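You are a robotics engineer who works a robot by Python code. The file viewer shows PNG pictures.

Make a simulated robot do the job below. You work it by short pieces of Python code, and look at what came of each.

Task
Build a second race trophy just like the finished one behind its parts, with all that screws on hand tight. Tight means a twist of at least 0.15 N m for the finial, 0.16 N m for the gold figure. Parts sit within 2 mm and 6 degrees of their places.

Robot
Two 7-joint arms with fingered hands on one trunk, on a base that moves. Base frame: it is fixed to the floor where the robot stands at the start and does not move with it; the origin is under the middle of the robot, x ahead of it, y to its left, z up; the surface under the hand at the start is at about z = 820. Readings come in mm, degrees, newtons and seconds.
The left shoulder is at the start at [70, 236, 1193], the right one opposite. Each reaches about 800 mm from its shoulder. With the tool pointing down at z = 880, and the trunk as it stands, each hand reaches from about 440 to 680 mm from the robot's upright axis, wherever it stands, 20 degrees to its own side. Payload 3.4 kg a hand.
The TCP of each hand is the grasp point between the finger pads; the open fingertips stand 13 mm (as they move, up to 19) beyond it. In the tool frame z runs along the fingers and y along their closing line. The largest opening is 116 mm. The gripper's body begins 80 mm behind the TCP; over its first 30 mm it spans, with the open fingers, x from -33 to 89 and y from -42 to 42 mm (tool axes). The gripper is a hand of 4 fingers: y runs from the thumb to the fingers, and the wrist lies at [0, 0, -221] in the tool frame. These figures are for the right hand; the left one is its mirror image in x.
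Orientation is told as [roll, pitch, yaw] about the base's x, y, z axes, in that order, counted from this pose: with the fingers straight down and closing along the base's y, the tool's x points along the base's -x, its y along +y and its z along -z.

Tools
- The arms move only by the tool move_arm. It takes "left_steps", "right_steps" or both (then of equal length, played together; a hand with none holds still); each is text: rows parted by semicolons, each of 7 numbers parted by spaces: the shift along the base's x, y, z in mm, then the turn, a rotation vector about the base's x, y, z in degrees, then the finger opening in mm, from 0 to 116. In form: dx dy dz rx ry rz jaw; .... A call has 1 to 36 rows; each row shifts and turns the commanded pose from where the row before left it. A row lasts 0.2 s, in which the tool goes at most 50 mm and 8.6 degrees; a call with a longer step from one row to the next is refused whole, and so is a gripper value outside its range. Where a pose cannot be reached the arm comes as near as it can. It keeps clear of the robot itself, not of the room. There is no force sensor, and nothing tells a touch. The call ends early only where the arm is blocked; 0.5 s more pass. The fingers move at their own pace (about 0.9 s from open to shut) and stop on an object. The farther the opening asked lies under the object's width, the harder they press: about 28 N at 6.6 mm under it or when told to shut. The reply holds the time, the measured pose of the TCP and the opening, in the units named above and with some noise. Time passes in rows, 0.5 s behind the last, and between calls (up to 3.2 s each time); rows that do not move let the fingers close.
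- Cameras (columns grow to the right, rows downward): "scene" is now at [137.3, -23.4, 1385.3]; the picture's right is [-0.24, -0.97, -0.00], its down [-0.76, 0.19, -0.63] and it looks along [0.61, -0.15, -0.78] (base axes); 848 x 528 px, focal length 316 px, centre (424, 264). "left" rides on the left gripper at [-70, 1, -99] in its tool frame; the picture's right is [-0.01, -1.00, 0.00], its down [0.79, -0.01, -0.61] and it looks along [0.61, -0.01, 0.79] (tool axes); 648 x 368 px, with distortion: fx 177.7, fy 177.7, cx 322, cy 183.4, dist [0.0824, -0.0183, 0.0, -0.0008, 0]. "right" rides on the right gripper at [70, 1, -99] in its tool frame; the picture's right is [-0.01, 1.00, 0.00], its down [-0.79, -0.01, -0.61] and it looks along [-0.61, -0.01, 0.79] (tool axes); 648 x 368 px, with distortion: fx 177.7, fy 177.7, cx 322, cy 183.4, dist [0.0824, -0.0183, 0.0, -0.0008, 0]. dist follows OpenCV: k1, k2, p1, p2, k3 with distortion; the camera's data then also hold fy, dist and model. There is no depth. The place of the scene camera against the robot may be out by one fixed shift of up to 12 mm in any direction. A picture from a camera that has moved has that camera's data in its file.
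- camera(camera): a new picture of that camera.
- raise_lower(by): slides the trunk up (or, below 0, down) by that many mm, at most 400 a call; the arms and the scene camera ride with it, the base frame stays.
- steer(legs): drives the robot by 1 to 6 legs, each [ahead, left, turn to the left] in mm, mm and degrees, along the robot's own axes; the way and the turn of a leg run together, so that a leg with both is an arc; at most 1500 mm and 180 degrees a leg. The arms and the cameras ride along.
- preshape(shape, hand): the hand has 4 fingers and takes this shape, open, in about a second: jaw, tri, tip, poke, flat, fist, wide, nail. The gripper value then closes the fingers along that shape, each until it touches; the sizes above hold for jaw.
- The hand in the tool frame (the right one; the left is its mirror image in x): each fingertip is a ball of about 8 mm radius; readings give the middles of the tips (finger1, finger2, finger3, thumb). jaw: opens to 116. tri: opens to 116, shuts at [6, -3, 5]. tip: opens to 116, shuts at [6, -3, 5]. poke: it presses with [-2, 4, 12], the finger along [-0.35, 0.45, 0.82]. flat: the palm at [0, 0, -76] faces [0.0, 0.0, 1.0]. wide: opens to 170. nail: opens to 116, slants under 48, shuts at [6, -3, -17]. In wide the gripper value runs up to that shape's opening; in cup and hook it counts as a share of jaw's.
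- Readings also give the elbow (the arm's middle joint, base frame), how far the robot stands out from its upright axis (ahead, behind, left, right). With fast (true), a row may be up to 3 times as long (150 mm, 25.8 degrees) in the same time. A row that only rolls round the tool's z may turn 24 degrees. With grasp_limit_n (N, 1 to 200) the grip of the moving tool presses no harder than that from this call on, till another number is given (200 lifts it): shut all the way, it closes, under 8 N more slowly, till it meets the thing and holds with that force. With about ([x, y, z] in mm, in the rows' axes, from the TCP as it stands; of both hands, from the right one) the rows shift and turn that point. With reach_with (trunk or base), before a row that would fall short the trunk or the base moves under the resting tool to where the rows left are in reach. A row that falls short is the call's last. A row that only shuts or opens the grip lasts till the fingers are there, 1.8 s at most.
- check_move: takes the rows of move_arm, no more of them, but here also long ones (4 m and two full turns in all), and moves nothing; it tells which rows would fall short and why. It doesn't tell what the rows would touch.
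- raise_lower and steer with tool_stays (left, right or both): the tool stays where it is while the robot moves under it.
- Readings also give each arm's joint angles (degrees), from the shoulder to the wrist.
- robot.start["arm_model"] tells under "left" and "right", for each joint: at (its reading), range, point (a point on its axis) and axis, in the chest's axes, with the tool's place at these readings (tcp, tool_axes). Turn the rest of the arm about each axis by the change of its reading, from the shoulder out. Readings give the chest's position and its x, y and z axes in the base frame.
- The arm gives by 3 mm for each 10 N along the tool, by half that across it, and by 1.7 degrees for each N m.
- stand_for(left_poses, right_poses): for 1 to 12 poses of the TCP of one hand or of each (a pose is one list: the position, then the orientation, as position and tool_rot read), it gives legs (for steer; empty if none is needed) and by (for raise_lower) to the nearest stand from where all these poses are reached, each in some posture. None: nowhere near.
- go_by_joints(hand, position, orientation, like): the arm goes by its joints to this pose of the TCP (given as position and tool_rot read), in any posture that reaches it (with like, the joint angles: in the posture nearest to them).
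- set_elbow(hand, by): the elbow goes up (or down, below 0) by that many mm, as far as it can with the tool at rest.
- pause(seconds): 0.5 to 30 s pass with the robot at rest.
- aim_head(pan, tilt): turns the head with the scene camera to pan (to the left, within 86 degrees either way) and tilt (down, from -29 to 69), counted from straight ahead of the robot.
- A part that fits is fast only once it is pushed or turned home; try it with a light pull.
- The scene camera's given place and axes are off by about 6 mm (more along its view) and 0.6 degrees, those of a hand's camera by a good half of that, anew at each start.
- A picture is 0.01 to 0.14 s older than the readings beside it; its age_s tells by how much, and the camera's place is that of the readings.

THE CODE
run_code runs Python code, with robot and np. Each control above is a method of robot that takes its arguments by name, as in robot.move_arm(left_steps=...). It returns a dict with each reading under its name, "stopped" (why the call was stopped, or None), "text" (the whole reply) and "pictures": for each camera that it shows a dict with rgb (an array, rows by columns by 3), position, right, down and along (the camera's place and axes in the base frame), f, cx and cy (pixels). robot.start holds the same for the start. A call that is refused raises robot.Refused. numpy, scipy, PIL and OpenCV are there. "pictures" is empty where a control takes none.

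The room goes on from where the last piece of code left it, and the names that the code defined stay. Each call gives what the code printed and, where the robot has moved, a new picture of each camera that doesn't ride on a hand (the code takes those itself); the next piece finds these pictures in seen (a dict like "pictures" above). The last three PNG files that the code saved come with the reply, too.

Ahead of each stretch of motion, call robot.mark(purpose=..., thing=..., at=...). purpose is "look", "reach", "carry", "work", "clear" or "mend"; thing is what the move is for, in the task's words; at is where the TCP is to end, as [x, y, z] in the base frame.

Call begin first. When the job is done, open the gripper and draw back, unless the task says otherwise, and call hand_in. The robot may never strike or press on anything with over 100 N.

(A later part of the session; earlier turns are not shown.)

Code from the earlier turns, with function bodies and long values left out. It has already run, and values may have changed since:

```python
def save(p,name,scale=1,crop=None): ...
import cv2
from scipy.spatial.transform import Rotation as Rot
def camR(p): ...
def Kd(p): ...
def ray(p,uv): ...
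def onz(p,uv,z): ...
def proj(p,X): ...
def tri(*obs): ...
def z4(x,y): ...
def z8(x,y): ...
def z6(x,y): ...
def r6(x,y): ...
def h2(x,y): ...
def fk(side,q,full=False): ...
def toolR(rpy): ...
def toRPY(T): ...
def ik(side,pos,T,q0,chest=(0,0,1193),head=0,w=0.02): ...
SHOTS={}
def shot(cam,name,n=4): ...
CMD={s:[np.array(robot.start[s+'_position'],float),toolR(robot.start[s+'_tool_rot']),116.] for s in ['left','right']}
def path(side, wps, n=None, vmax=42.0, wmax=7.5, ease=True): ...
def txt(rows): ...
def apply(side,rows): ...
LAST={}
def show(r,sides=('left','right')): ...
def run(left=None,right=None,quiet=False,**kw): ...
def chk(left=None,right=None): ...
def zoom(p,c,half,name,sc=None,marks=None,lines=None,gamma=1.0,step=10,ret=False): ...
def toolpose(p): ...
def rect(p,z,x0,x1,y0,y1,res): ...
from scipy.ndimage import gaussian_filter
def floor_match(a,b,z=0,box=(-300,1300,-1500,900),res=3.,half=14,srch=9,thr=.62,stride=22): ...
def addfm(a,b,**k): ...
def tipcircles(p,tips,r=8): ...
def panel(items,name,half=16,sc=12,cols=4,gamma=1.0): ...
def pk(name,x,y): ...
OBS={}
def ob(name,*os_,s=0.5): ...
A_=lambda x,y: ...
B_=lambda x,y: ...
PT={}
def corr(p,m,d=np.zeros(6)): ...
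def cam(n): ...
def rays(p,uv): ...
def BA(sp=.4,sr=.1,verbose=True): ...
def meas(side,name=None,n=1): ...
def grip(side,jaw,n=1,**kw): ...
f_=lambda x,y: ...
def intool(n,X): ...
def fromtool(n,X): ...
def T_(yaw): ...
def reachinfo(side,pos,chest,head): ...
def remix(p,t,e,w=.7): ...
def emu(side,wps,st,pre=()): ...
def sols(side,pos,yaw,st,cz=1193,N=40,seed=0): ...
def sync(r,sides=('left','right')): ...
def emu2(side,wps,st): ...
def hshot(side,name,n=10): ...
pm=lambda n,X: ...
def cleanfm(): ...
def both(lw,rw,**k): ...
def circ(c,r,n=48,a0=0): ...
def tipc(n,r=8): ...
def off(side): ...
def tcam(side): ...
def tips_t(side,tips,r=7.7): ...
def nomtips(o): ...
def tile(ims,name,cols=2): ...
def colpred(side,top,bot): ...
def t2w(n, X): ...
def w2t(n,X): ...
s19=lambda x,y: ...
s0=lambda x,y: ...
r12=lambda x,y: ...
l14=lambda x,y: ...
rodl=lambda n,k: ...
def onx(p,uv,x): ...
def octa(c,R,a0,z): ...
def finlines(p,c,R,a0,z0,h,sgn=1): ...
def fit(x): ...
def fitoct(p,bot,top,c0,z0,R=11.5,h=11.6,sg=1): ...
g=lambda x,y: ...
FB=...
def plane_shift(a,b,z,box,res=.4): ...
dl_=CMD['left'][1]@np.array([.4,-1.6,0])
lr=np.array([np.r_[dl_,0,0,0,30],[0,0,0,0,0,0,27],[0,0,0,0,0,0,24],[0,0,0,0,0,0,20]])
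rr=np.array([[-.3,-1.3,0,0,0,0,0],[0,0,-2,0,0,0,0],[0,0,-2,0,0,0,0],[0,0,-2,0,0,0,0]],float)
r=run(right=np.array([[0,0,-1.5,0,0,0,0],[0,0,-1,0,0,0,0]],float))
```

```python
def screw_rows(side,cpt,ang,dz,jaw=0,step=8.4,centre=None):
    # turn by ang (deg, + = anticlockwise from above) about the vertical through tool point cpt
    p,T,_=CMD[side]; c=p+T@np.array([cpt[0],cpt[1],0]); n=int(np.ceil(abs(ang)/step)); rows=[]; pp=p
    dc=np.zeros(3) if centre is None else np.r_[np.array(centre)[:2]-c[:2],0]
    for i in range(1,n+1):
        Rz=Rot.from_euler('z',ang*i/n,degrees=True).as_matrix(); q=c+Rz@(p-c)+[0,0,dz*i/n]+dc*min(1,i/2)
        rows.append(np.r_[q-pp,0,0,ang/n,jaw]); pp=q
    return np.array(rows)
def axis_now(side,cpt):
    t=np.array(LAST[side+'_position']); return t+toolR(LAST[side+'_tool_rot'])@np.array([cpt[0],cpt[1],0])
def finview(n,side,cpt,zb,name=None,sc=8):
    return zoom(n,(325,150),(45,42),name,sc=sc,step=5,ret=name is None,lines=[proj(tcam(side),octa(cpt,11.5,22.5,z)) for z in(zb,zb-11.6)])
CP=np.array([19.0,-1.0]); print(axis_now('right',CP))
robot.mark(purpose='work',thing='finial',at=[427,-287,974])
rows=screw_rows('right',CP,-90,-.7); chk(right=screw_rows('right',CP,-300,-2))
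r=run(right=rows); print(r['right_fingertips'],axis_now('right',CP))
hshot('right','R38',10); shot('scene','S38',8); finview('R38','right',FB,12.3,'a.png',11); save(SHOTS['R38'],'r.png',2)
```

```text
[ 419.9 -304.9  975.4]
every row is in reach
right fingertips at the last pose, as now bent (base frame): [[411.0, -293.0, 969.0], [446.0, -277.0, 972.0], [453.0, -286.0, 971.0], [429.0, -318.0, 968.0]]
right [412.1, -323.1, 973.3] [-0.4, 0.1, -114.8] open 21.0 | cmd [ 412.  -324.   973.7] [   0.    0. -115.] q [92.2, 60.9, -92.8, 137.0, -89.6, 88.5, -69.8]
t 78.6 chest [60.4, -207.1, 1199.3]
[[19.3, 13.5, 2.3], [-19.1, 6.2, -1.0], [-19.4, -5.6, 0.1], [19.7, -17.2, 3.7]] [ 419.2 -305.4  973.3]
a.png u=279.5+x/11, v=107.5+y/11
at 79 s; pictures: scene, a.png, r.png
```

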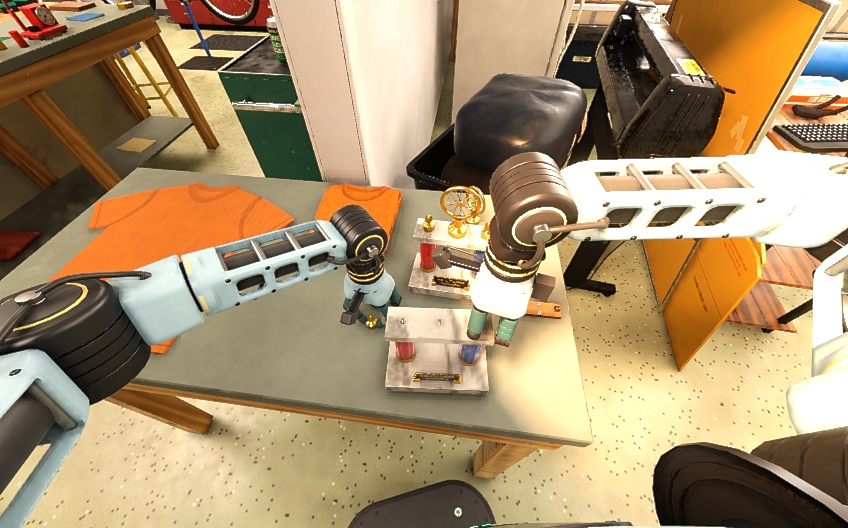

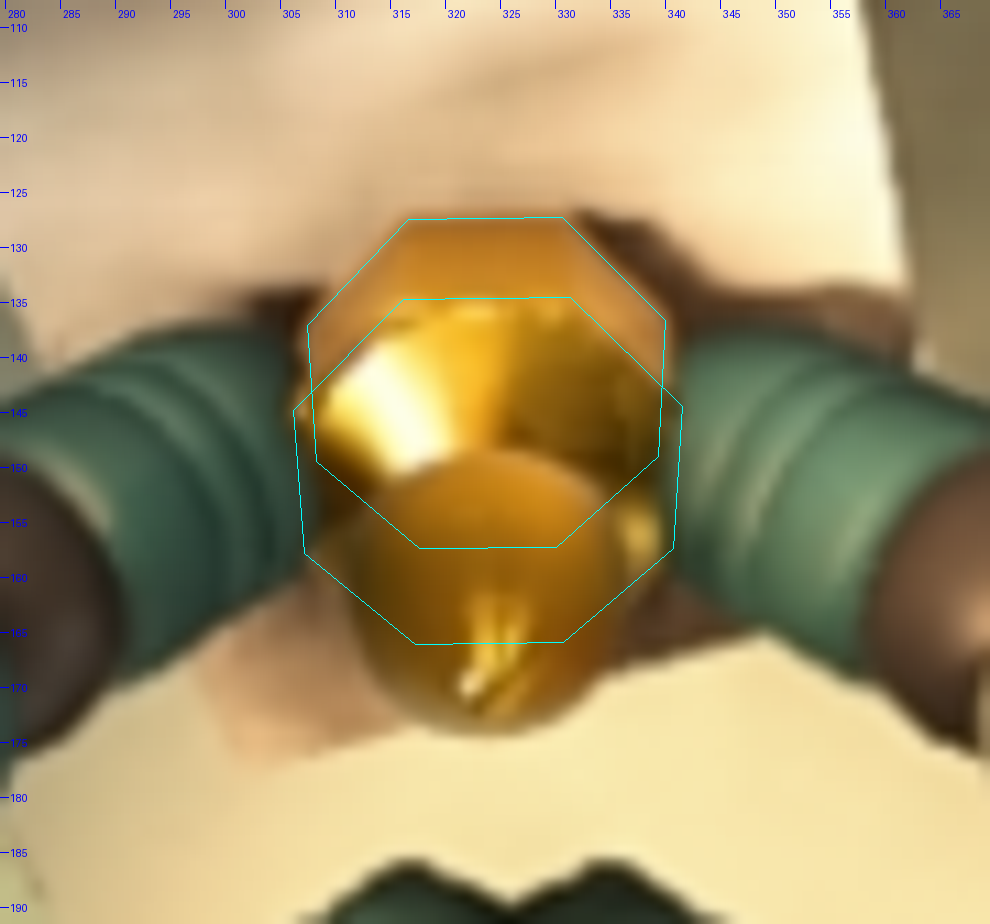

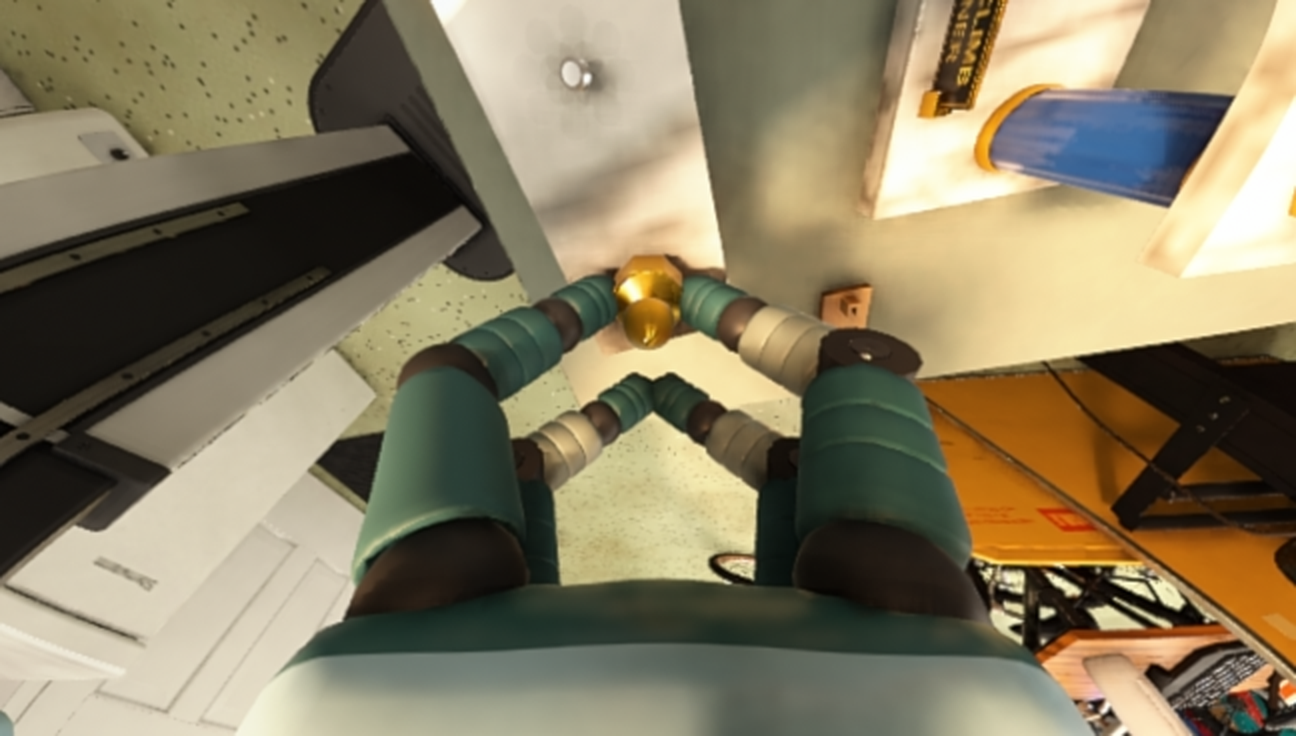

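```python
r=run(right=screw_rows('right',CP,-90,-1.6)); print(r['right_fingertips'],axis_now('right',CP))
hshot('right','R39',10); shot('scene','S39',8); finview('R39','right',FB,12.3,'a.png',11)
zoom('S39',(450,345),(70,55),'b.png',sc=8,marks=proj(cam('S39'),[PT[k] for k in['baseFR','baseFL','rodLtop']]))
```

```text
right [402.0, -297.2, 972.7] [-0.4, 0.0, 155.2] open 20.9 | cmd [ 401.4 -299.3  972.1] [  0.   0. 155.] q [96.5, 54.7, -96.0, 136.9, -88.3, 86.6, 26.2]
t 81.5 chest [59.3, -206.2, 1193.6]
[[18.8, 16.0, 3.8], [-19.1, 6.2, -1.0], [-19.4, -5.6, 0.1], [19.1, -16.5, 3.1]] [ 419.7 -304.3  972.7]
a.png u=279.5+x/11, v=107.5+y/11
b.png u=379.5+x/8, v=289.5+y/8
at 81 s; pictures: scene, a.png, b.png
```

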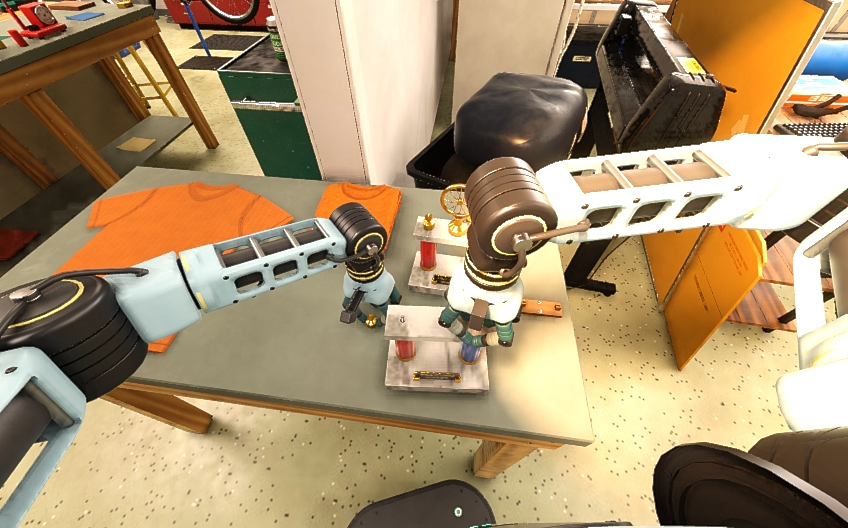

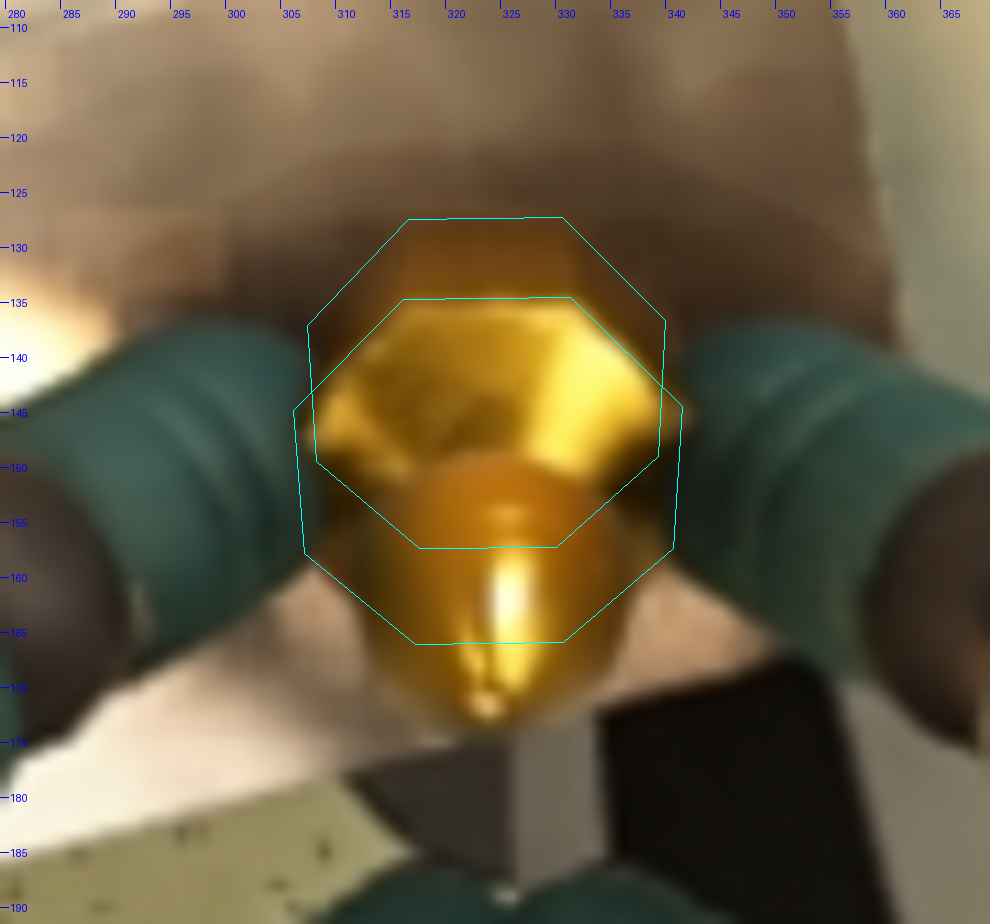

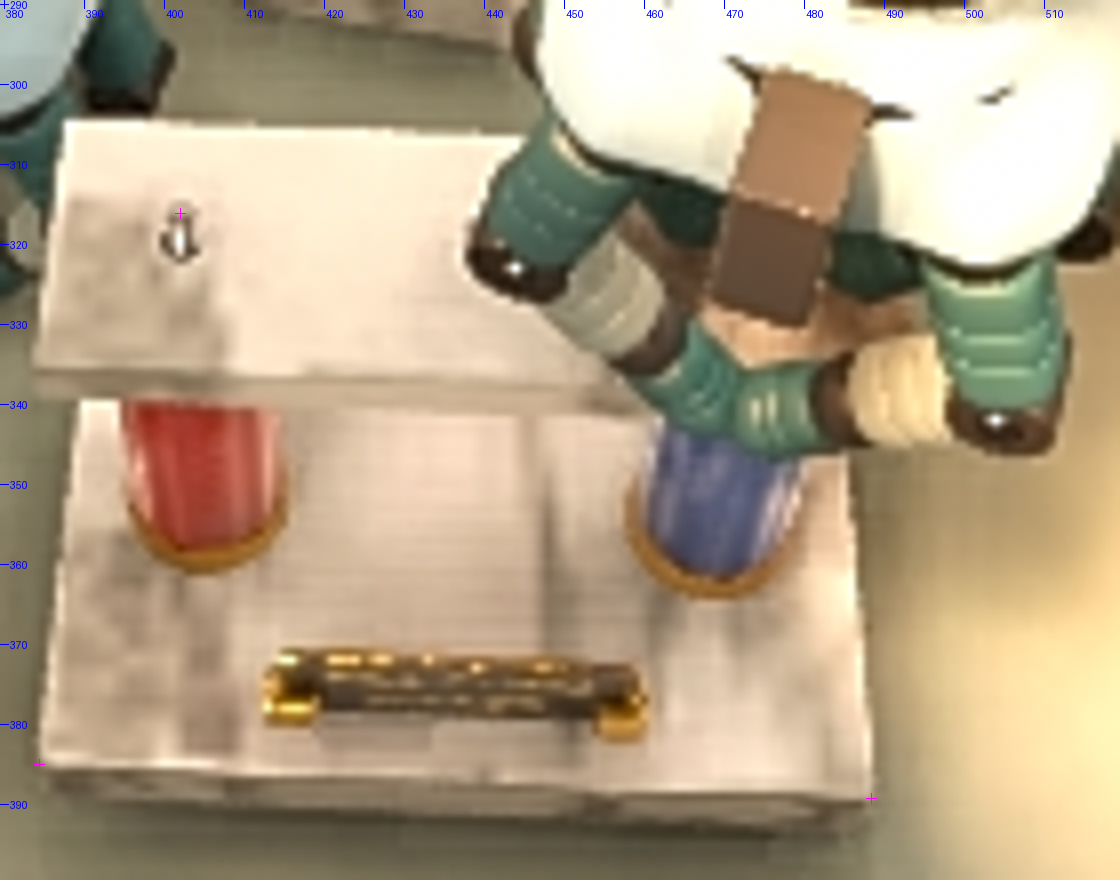

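```python
print(LAST['left_position'],LAST['left_fingertips'])
r=run(right=screw_rows('right',CP,-90,-1.0)); print(r['right_fingertips'],axis_now('right',CP))
hshot('right','R40',10); shot('scene','S40',8); finview('R40','right',FB,12.3,'a.png',11)
zoom('S40',(450,345),(70,55),'b.png',sc=8,marks=proj(cam('S40'),[PT[k] for k in['baseFR','baseFL','rodLtop']]))
```

```text
[526.2, -138.7, 832.9] [[-18.7, 13.9, 4.0], [18.7, 5.0, 0.0], [18.5, -5.1, -0.2], [-18.1, -16.3, 2.8]]
right [425.8, -287.1, 972.3] [-0.1, 0.1, 64.9] open 21.0 | cmd [ 426.2 -288.7  971.1] [ 0.  0. 65.] q [95.2, 51.4, -95.5, 130.7, -88.6, 87.0, 113.6]
t 84.3 chest [60.8, -206.9, 1196.5]
[[18.8, 16.0, 3.8], [-19.1, 6.2, -1.0], [-19.4, -5.6, 0.1], [19.1, -16.5, 3.1]] [ 418.6 -304.7  972.3]
a.png u=279.5+x/11, v=107.5+y/11
b.png u=379.5+x/8, v=289.5+y/8
at 84 s; pictures: scene, a.png, b.png
```

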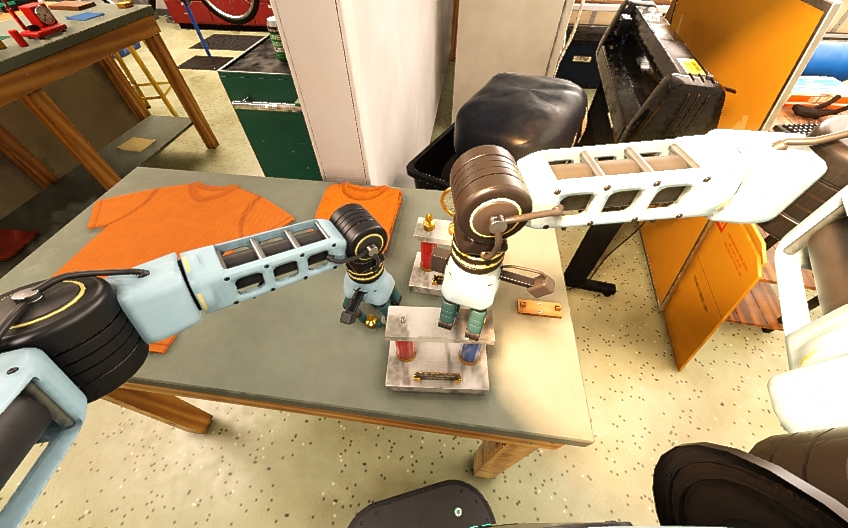

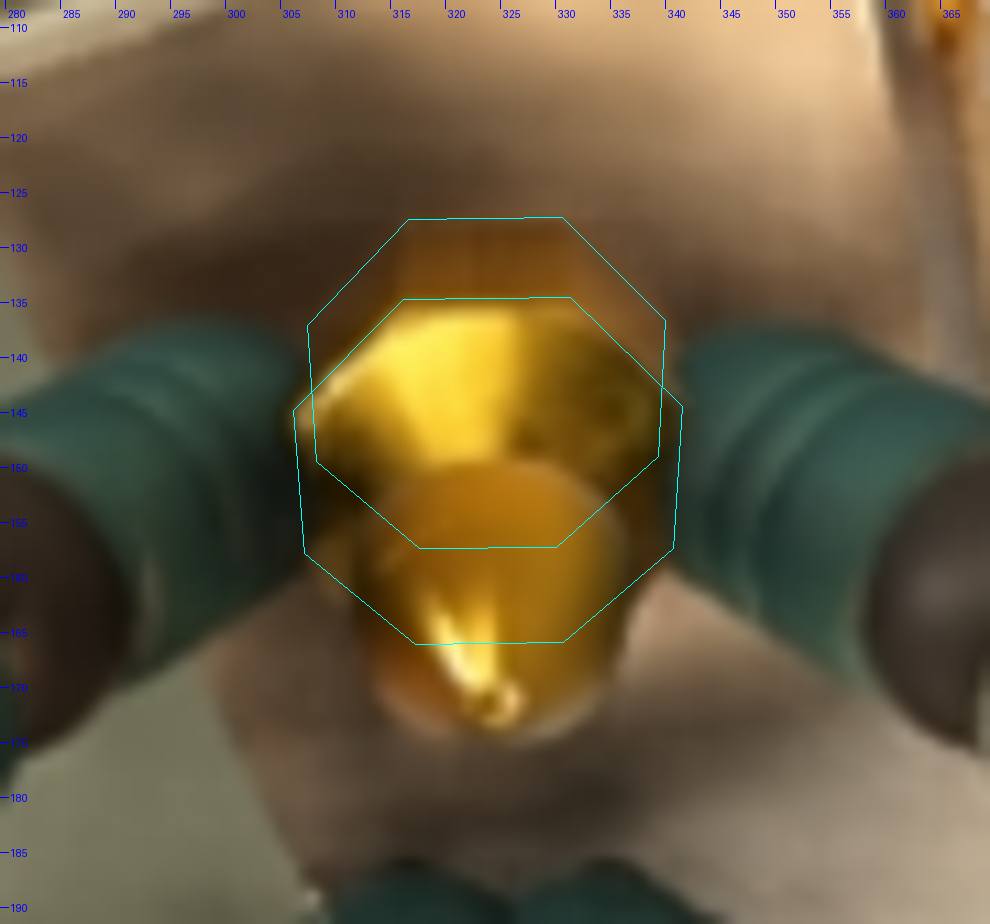

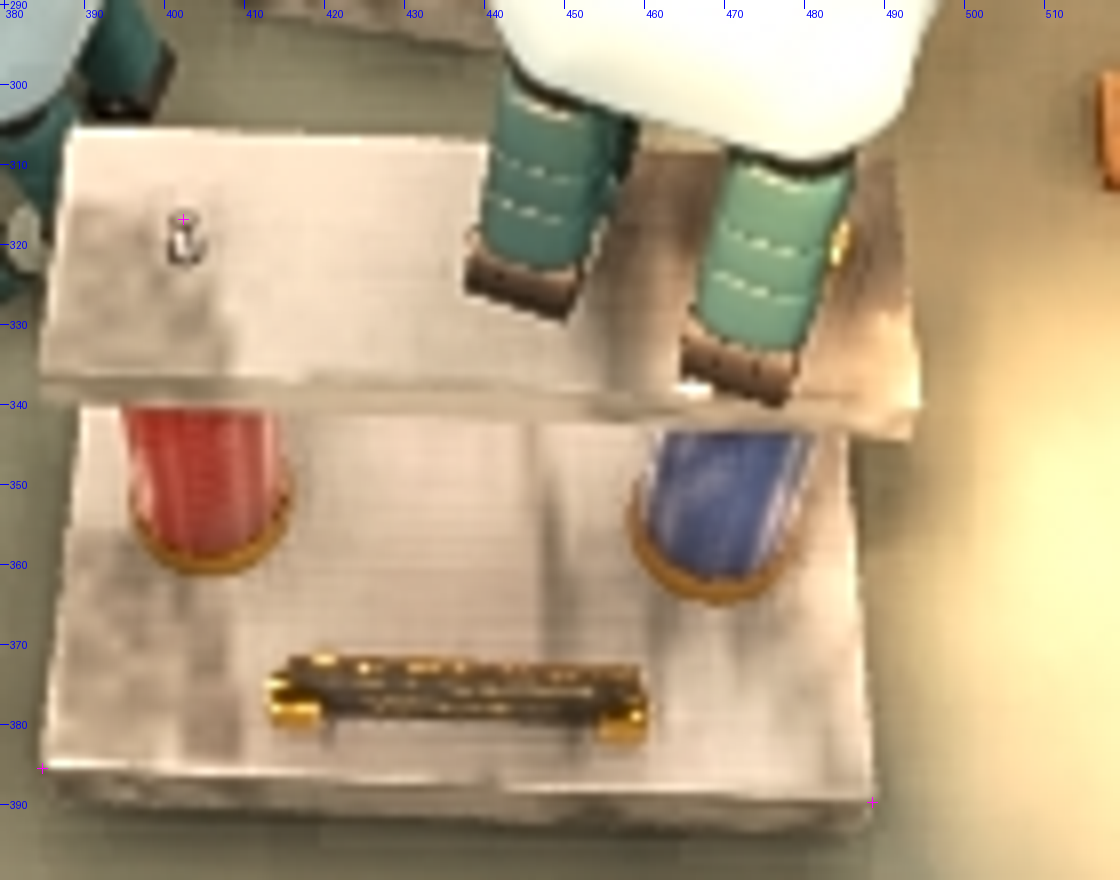

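```python
r=run(right=screw_rows('right',CP,-45,0.2)); print(r['right_fingertips'],axis_now('right',CP))
hshot('right','R41',10)
def rewind(side,cpt,ang,dz=0,op=31,lift=11,step=21):
    rows=screw_rows(side,cpt,ang,0,jaw=op,step=step)
    rows[0,2]+=lift*.5; rows[-2,2]-=lift*.4; rows[-1,2]-=lift*.4
    return np.vstack([[[0,0,0,0,0,0,op],[0,0,lift*.5,0,0,0,op]],rows,[[0,0,-lift*.2+dz,0,0,0,op]]])
rows=rewind('right',CP,315,dz=1.0); print(len(rows))
r=run(right=rows,fast=True); print(r['right_fingertips'],axis_now('right',CP))
hshot('right','R42',10); shot('scene','S42',8)
tile([finview(n,'right',FB,12.3,sc=7) for n in['R41','R42']],'a.png')
zoom('S42',(470,318),(35,30),'c.png',sc=14,step=5)
```

```text
right [437.2, -297.0, 971.6] [-0.3, 0.2, 20.1] open 21.0 | cmd [ 436.6 -298.9  971.3] [ 0.  0. 20.] q [94.2, 53.1, -94.6, 129.4, -88.9, 87.8, 155.5]
t 86.2 chest [61.4, -207.0, 1196.3]
[[18.8, 16.0, 3.8], [-19.1, 6.2, -1.0], [-19.4, -5.6, 0.1], [19.1, -16.5, 3.1]] [ 419.7 -304.5  971.7]
18
right [437.6, -310.6, 971.1] [0.0, 0.3, -24.8] open 32.1 | cmd [ 436.7 -313.5  972.3] [  0.   0. -25.] q [91.0, 56.9, -91.6, 130.7, -89.9, 89.0, -161.9]
t 91.3 chest [60.3, -206.9, 1195.9]
[[19.3, 23.4, 4.0], [-18.8, 23.0, 4.2], [-18.9, -23.0, 4.4], [18.6, -23.1, 4.5]] [ 419.9 -303.5  971.2]
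c.png u=434.5+x/14, v=287.5+y/14
at 91 s; pictures: scene, a.png, c.png
```

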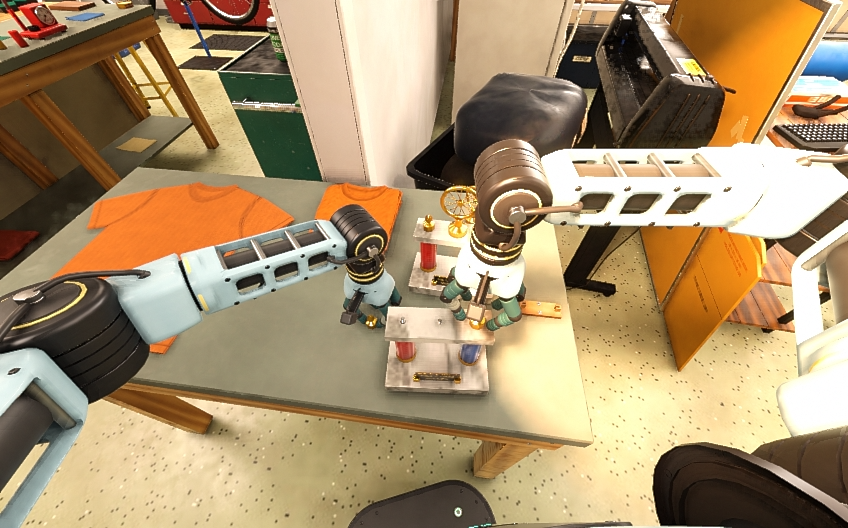

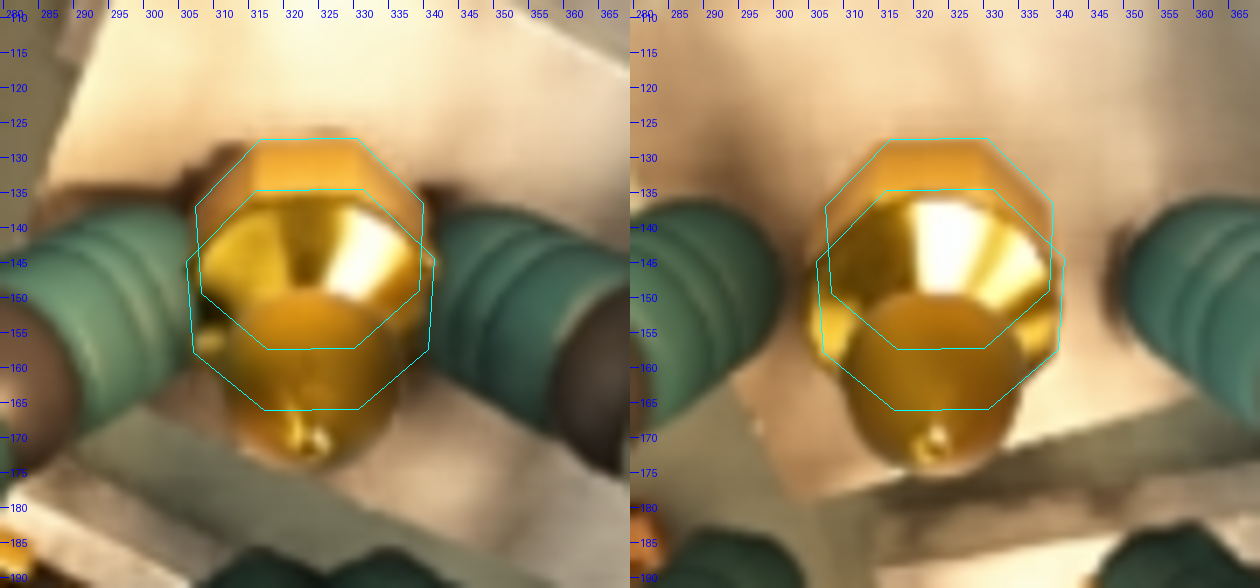

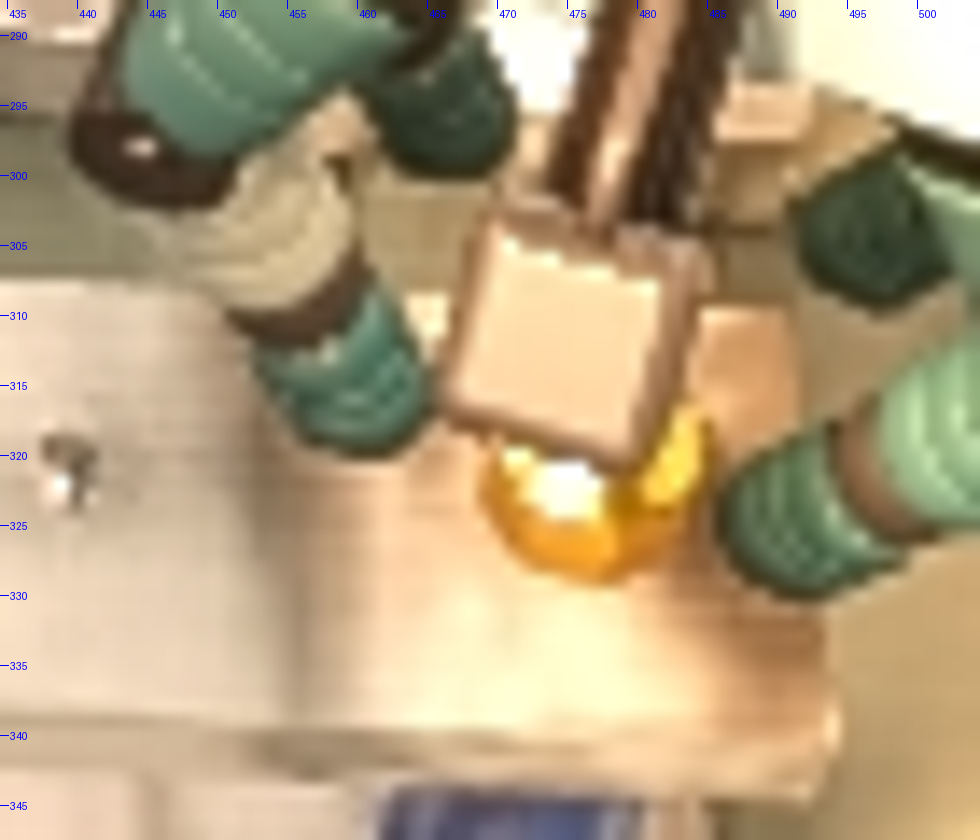

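```python
r=run(right=np.array([[-.3,-1.2,0,0,0,0,26],[0,0,0,0,0,0,20],[0,0,0,0,0,0,0]],float)); print(r['right_fingertips'],axis_now('right',[19,0]))
hshot('right','R43',8)
CP=np.array([19.0,-.4])
r=run(right=screw_rows('right',CP,-135,-1.0)); print(r['right_fingertips'],axis_now('right',CP))
hshot('right','R44',8); shot('scene','S44',8)
tile([finview(n,'right',FB,12.3,sc=7) for n in['R43','R44']],'a.png')
zoom('S44',(450,345),(70,55),'b.png',sc=8,marks=proj(cam('S44'),[PT[k] for k in['baseFR','baseFL','rodLtop']]))
```

```text
right [437.4, -312.6, 972.1] [0.0, 0.3, -24.8] open 18.6 | cmd [ 436.4 -314.7  972.3] [  0.   0. -25.] q [91.2, 57.3, -91.4, 130.9, -89.7, 89.2, -162.1]
t 92.8 chest [60.9, -205.6, 1193.8]
[[19.4, 15.8, 2.5], [-19.7, 4.9, 0.0], [-19.0, -6.5, -0.4], [18.7, -14.5, 2.8]] [ 420.2 -304.6  972.2]
right [401.8, -311.9, 972.2] [-0.1, 0.1, -159.8] open 19.3 | cmd [ 401.3 -313.9  971.3] [   0.    0. -160.] q [89.7, 58.7, -91.5, 138.3, -91.6, 88.7, -21.1]
t 96.8 chest [59.3, -206.7, 1201.6]
[[19.4, 15.0, 3.5], [-19.7, 4.9, 0.0], [-19.0, -6.5, -0.4], [19.4, -16.7, 2.5]] [ 419.5 -305.   972.2]
b.png u=379.5+x/8, v=289.5+y/8
at 97 s; pictures: scene, a.png, b.png
```

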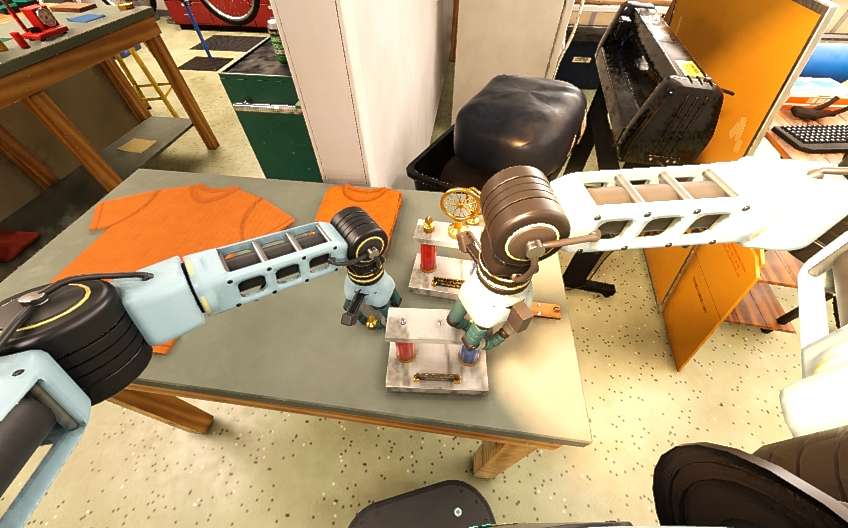

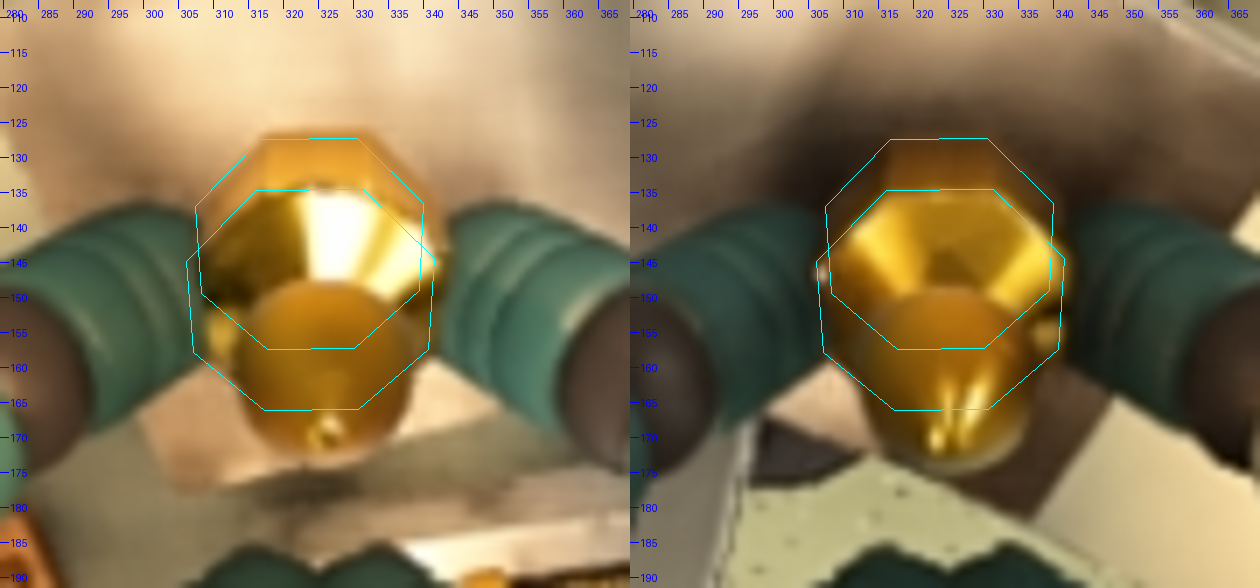

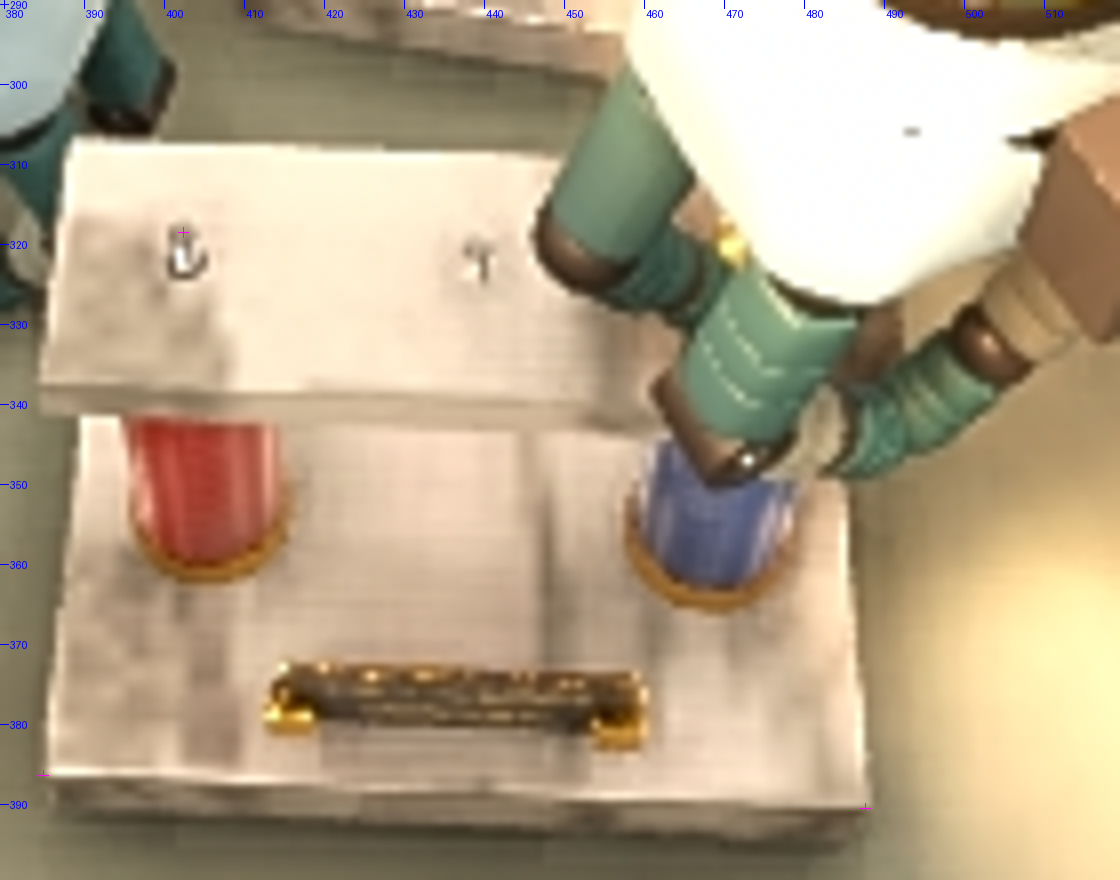

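```python
def base_view(n,name='b.png'): zoom(n,(440,345),(65,52),name,sc=8,marks=proj(cam(n),[PT[k] for k in['baseFR','baseFL','rodLtop']]))
r=run(right=screw_rows('right',CP,-90,-.3)); print(r['right_fingertips'],axis_now('right',CP))
hshot('right','R45',8); shot('scene','S45',8)
finview('R45','right',FB,12.3,'a.png',9); base_view('S45')
```

```text
right [412.5, -287.5, 970.8] [0.0, -0.2, 109.9] open 17.8 | cmd [ 412.2 -289.3  971. ] [  0.   0. 110.] q [90.2, 52.1, -90.9, 133.4, -90.5, 89.1, 71.0]
t 99.7 chest [59.9, -205.5, 1197.0]
[[19.4, 15.0, 3.5], [-19.7, 4.9, 0.0], [-19.0, -6.5, -0.4], [18.1, -16.4, 2.6]] [ 419.3 -305.2  970.7]
a.png u=279.5+x/9, v=107.5+y/9
b.png u=374.5+x/8, v=292.5+y/8
at 100 s; pictures: scene, a.png, b.png
```

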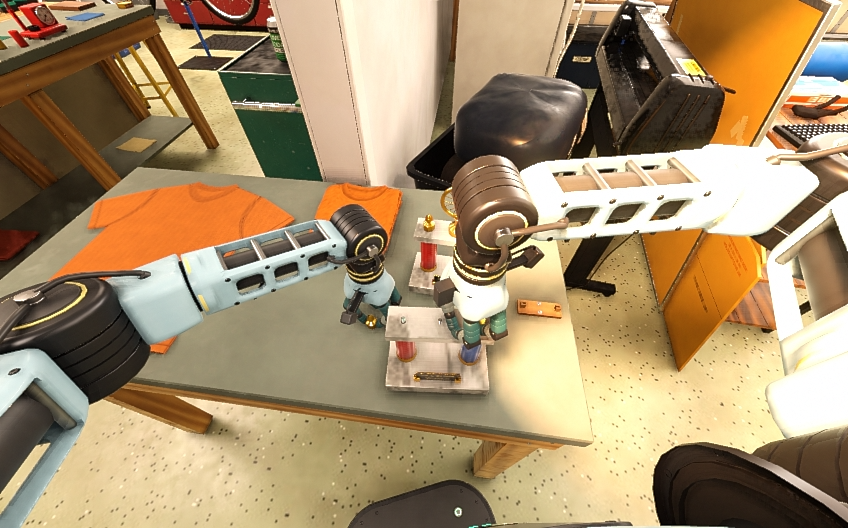

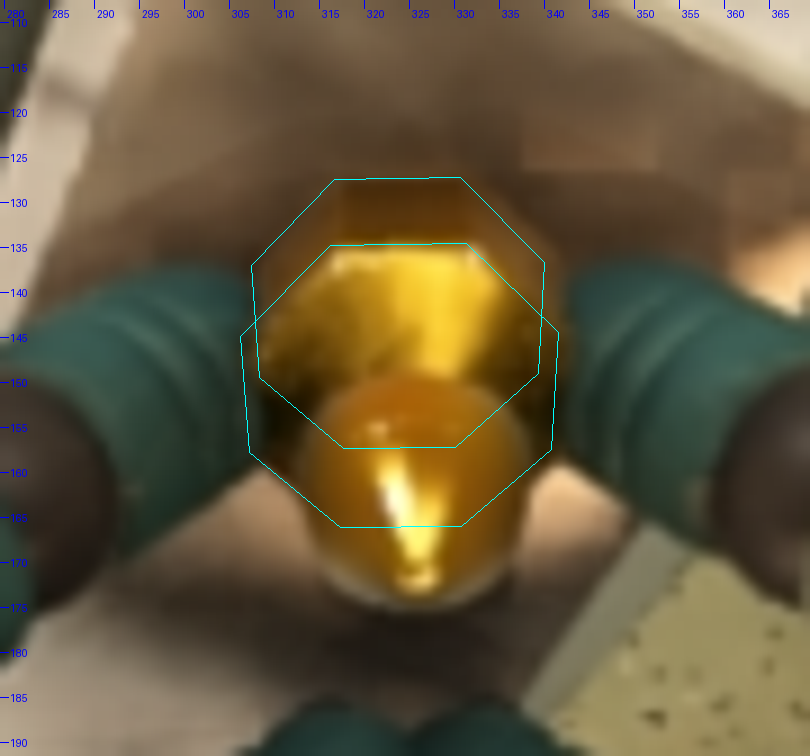

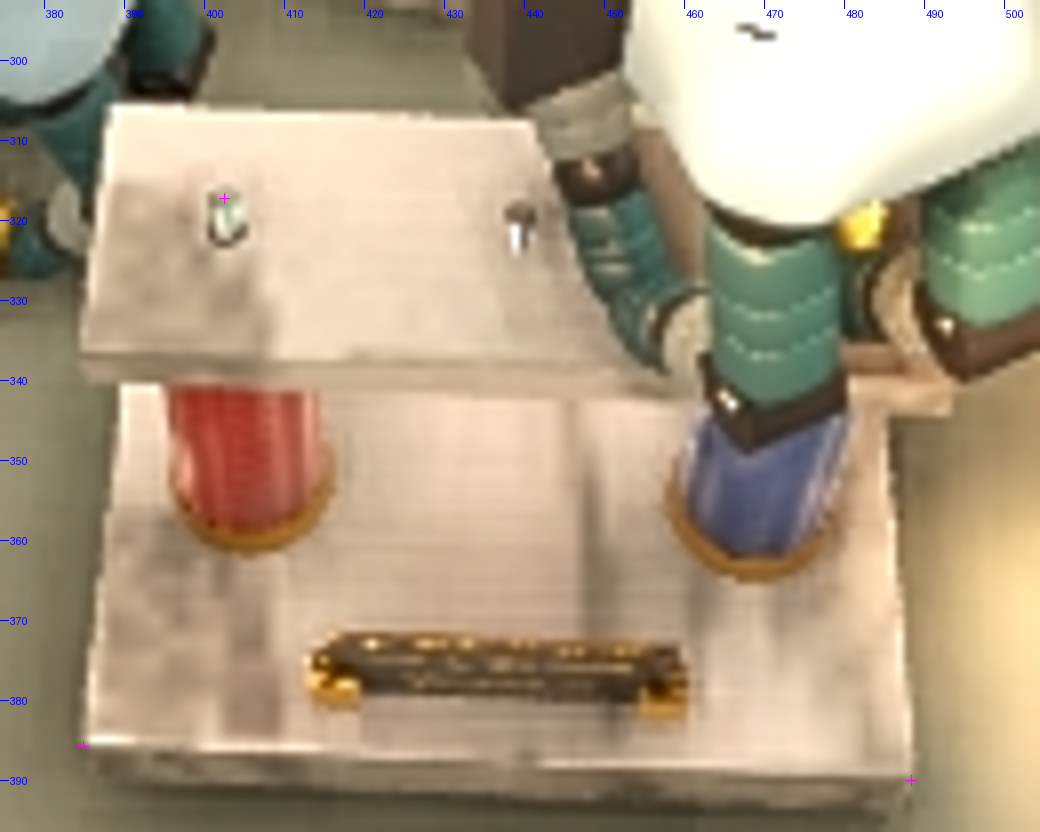

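```python
r=run(right=screw_rows('right',CP,-90,-.4)); print(r['right_fingertips'],axis_now('right',CP))
hshot('right','R46',8); shot('scene','S46',8)
finview('R46','right',FB,12.3,'a.png',9); base_view('S46')
```

```text
right [437.5, -299.0, 970.7] [0.0, 0.0, 19.9] open 17.8 | cmd [ 436.8 -300.2  970.6] [ 0.  0. 20.] q [88.6, 53.9, -89.7, 129.8, -91.4, 89.8, 155.3]
t 102.5 chest [59.9, -204.7, 1198.9]
[[19.4, 15.0, 3.5], [-19.7, 4.9, 0.0], [-19.0, -6.5, -0.4], [18.1, -16.4, 2.6]] [ 419.8 -305.8  970.7]
a.png u=279.5+x/9, v=107.5+y/9
b.png u=374.5+x/8, v=292.5+y/8
at 103 s; pictures: scene, a.png, b.png
```

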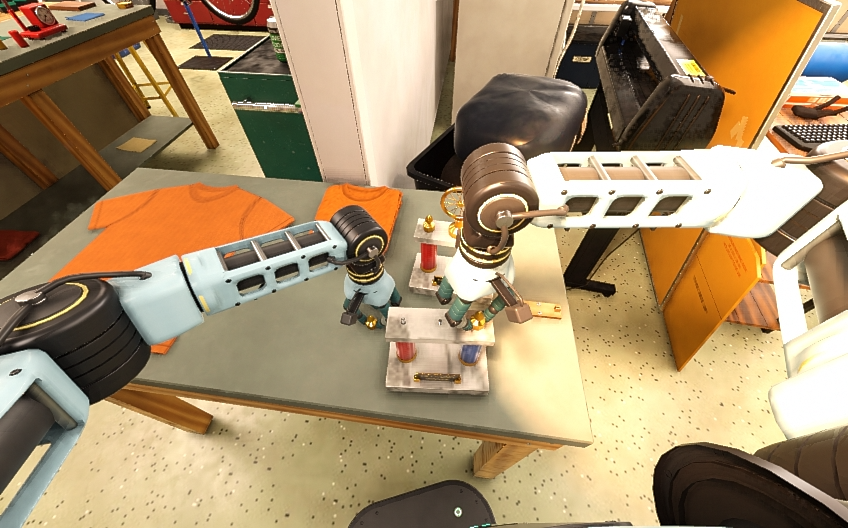

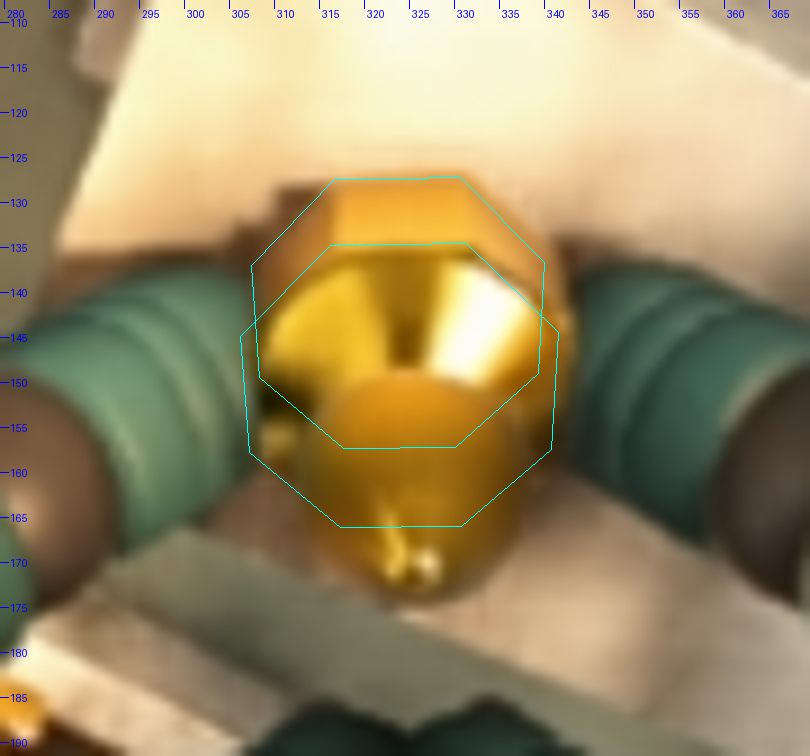

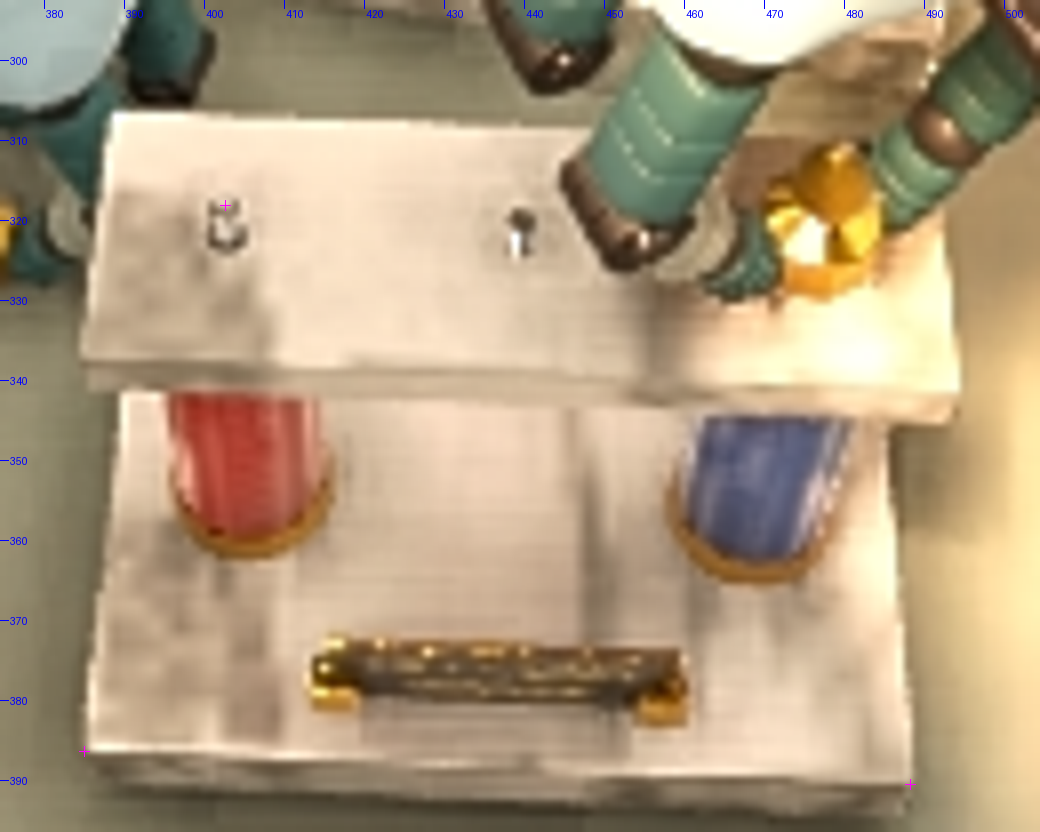

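```python
rows=rewind('right',CP,315,dz=1.0)
r=run(right=rows,fast=True); print(axis_now('right',CP))
hshot('right','R47',6)
r=run(right=np.array([[0,0,0,0,0,0,26],[0,0,0,0,0,0,20],[0,0,0,0,0,0,0]],float)); print(r['right_fingertips'],axis_now('right',CP))
hshot('right','R48',6)
r=run(right=screw_rows('right',CP,-50,-.5)); print(r['right_fingertips'],axis_now('right',CP))
hshot('right','R49',8); shot('scene','S49',8)
tile([finview(n,'right',FB,12.3,sc=6) for n in['R47','R48','R49']],'a.png',3); base_view('S49')
```

```text
right [436.1, -313.6, 971.5] [-0.2, 0.1, -24.5] open 29.8 | cmd [ 436.4 -314.7  971.6] [  0.   0. -25.] q [86.0, 57.0, -87.6, 130.7, -92.2, 90.9, -162.4]
t 107.4 chest [60.3, -207.1, 1202.4]
[ 418.6 -306.1  971.5]
right [438.2, -312.3, 970.7] [-0.1, 0.0, -24.8] open 18.9 | cmd [ 436.4 -314.7  971.6] [  0.   0. -25.] q [85.9, 57.2, -87.7, 130.9, -92.6, 90.6, -162.0]
t 109.2 chest [60.8, -207.0, 1202.4]
[[19.3, 14.3, 2.9], [-19.5, 5.6, 0.9], [-19.1, -5.9, 0.4], [19.3, -15.9, 3.1]] [ 420.8 -304.7  970.7]
right [425.0, -324.2, 970.3] [0.0, 0.0, -74.6] open 18.9 | cmd [ 424.3 -325.3  971.1] [  0.   0. -75.] q [83.9, 60.3, -85.9, 134.6, -93.3, 91.3, -111.8]
t 111.0 chest [60.5, -206.1, 1202.0]
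[[19.3, 14.3, 2.9], [-19.5, 5.6, 0.9], [-19.1, -5.9, 0.4], [17.5, -16.2, 3.1]] [ 419.6 -306.   970.3]
b.png u=374.5+x/8, v=292.5+y/8
at 111 s; pictures: scene, a.png, b.png
```

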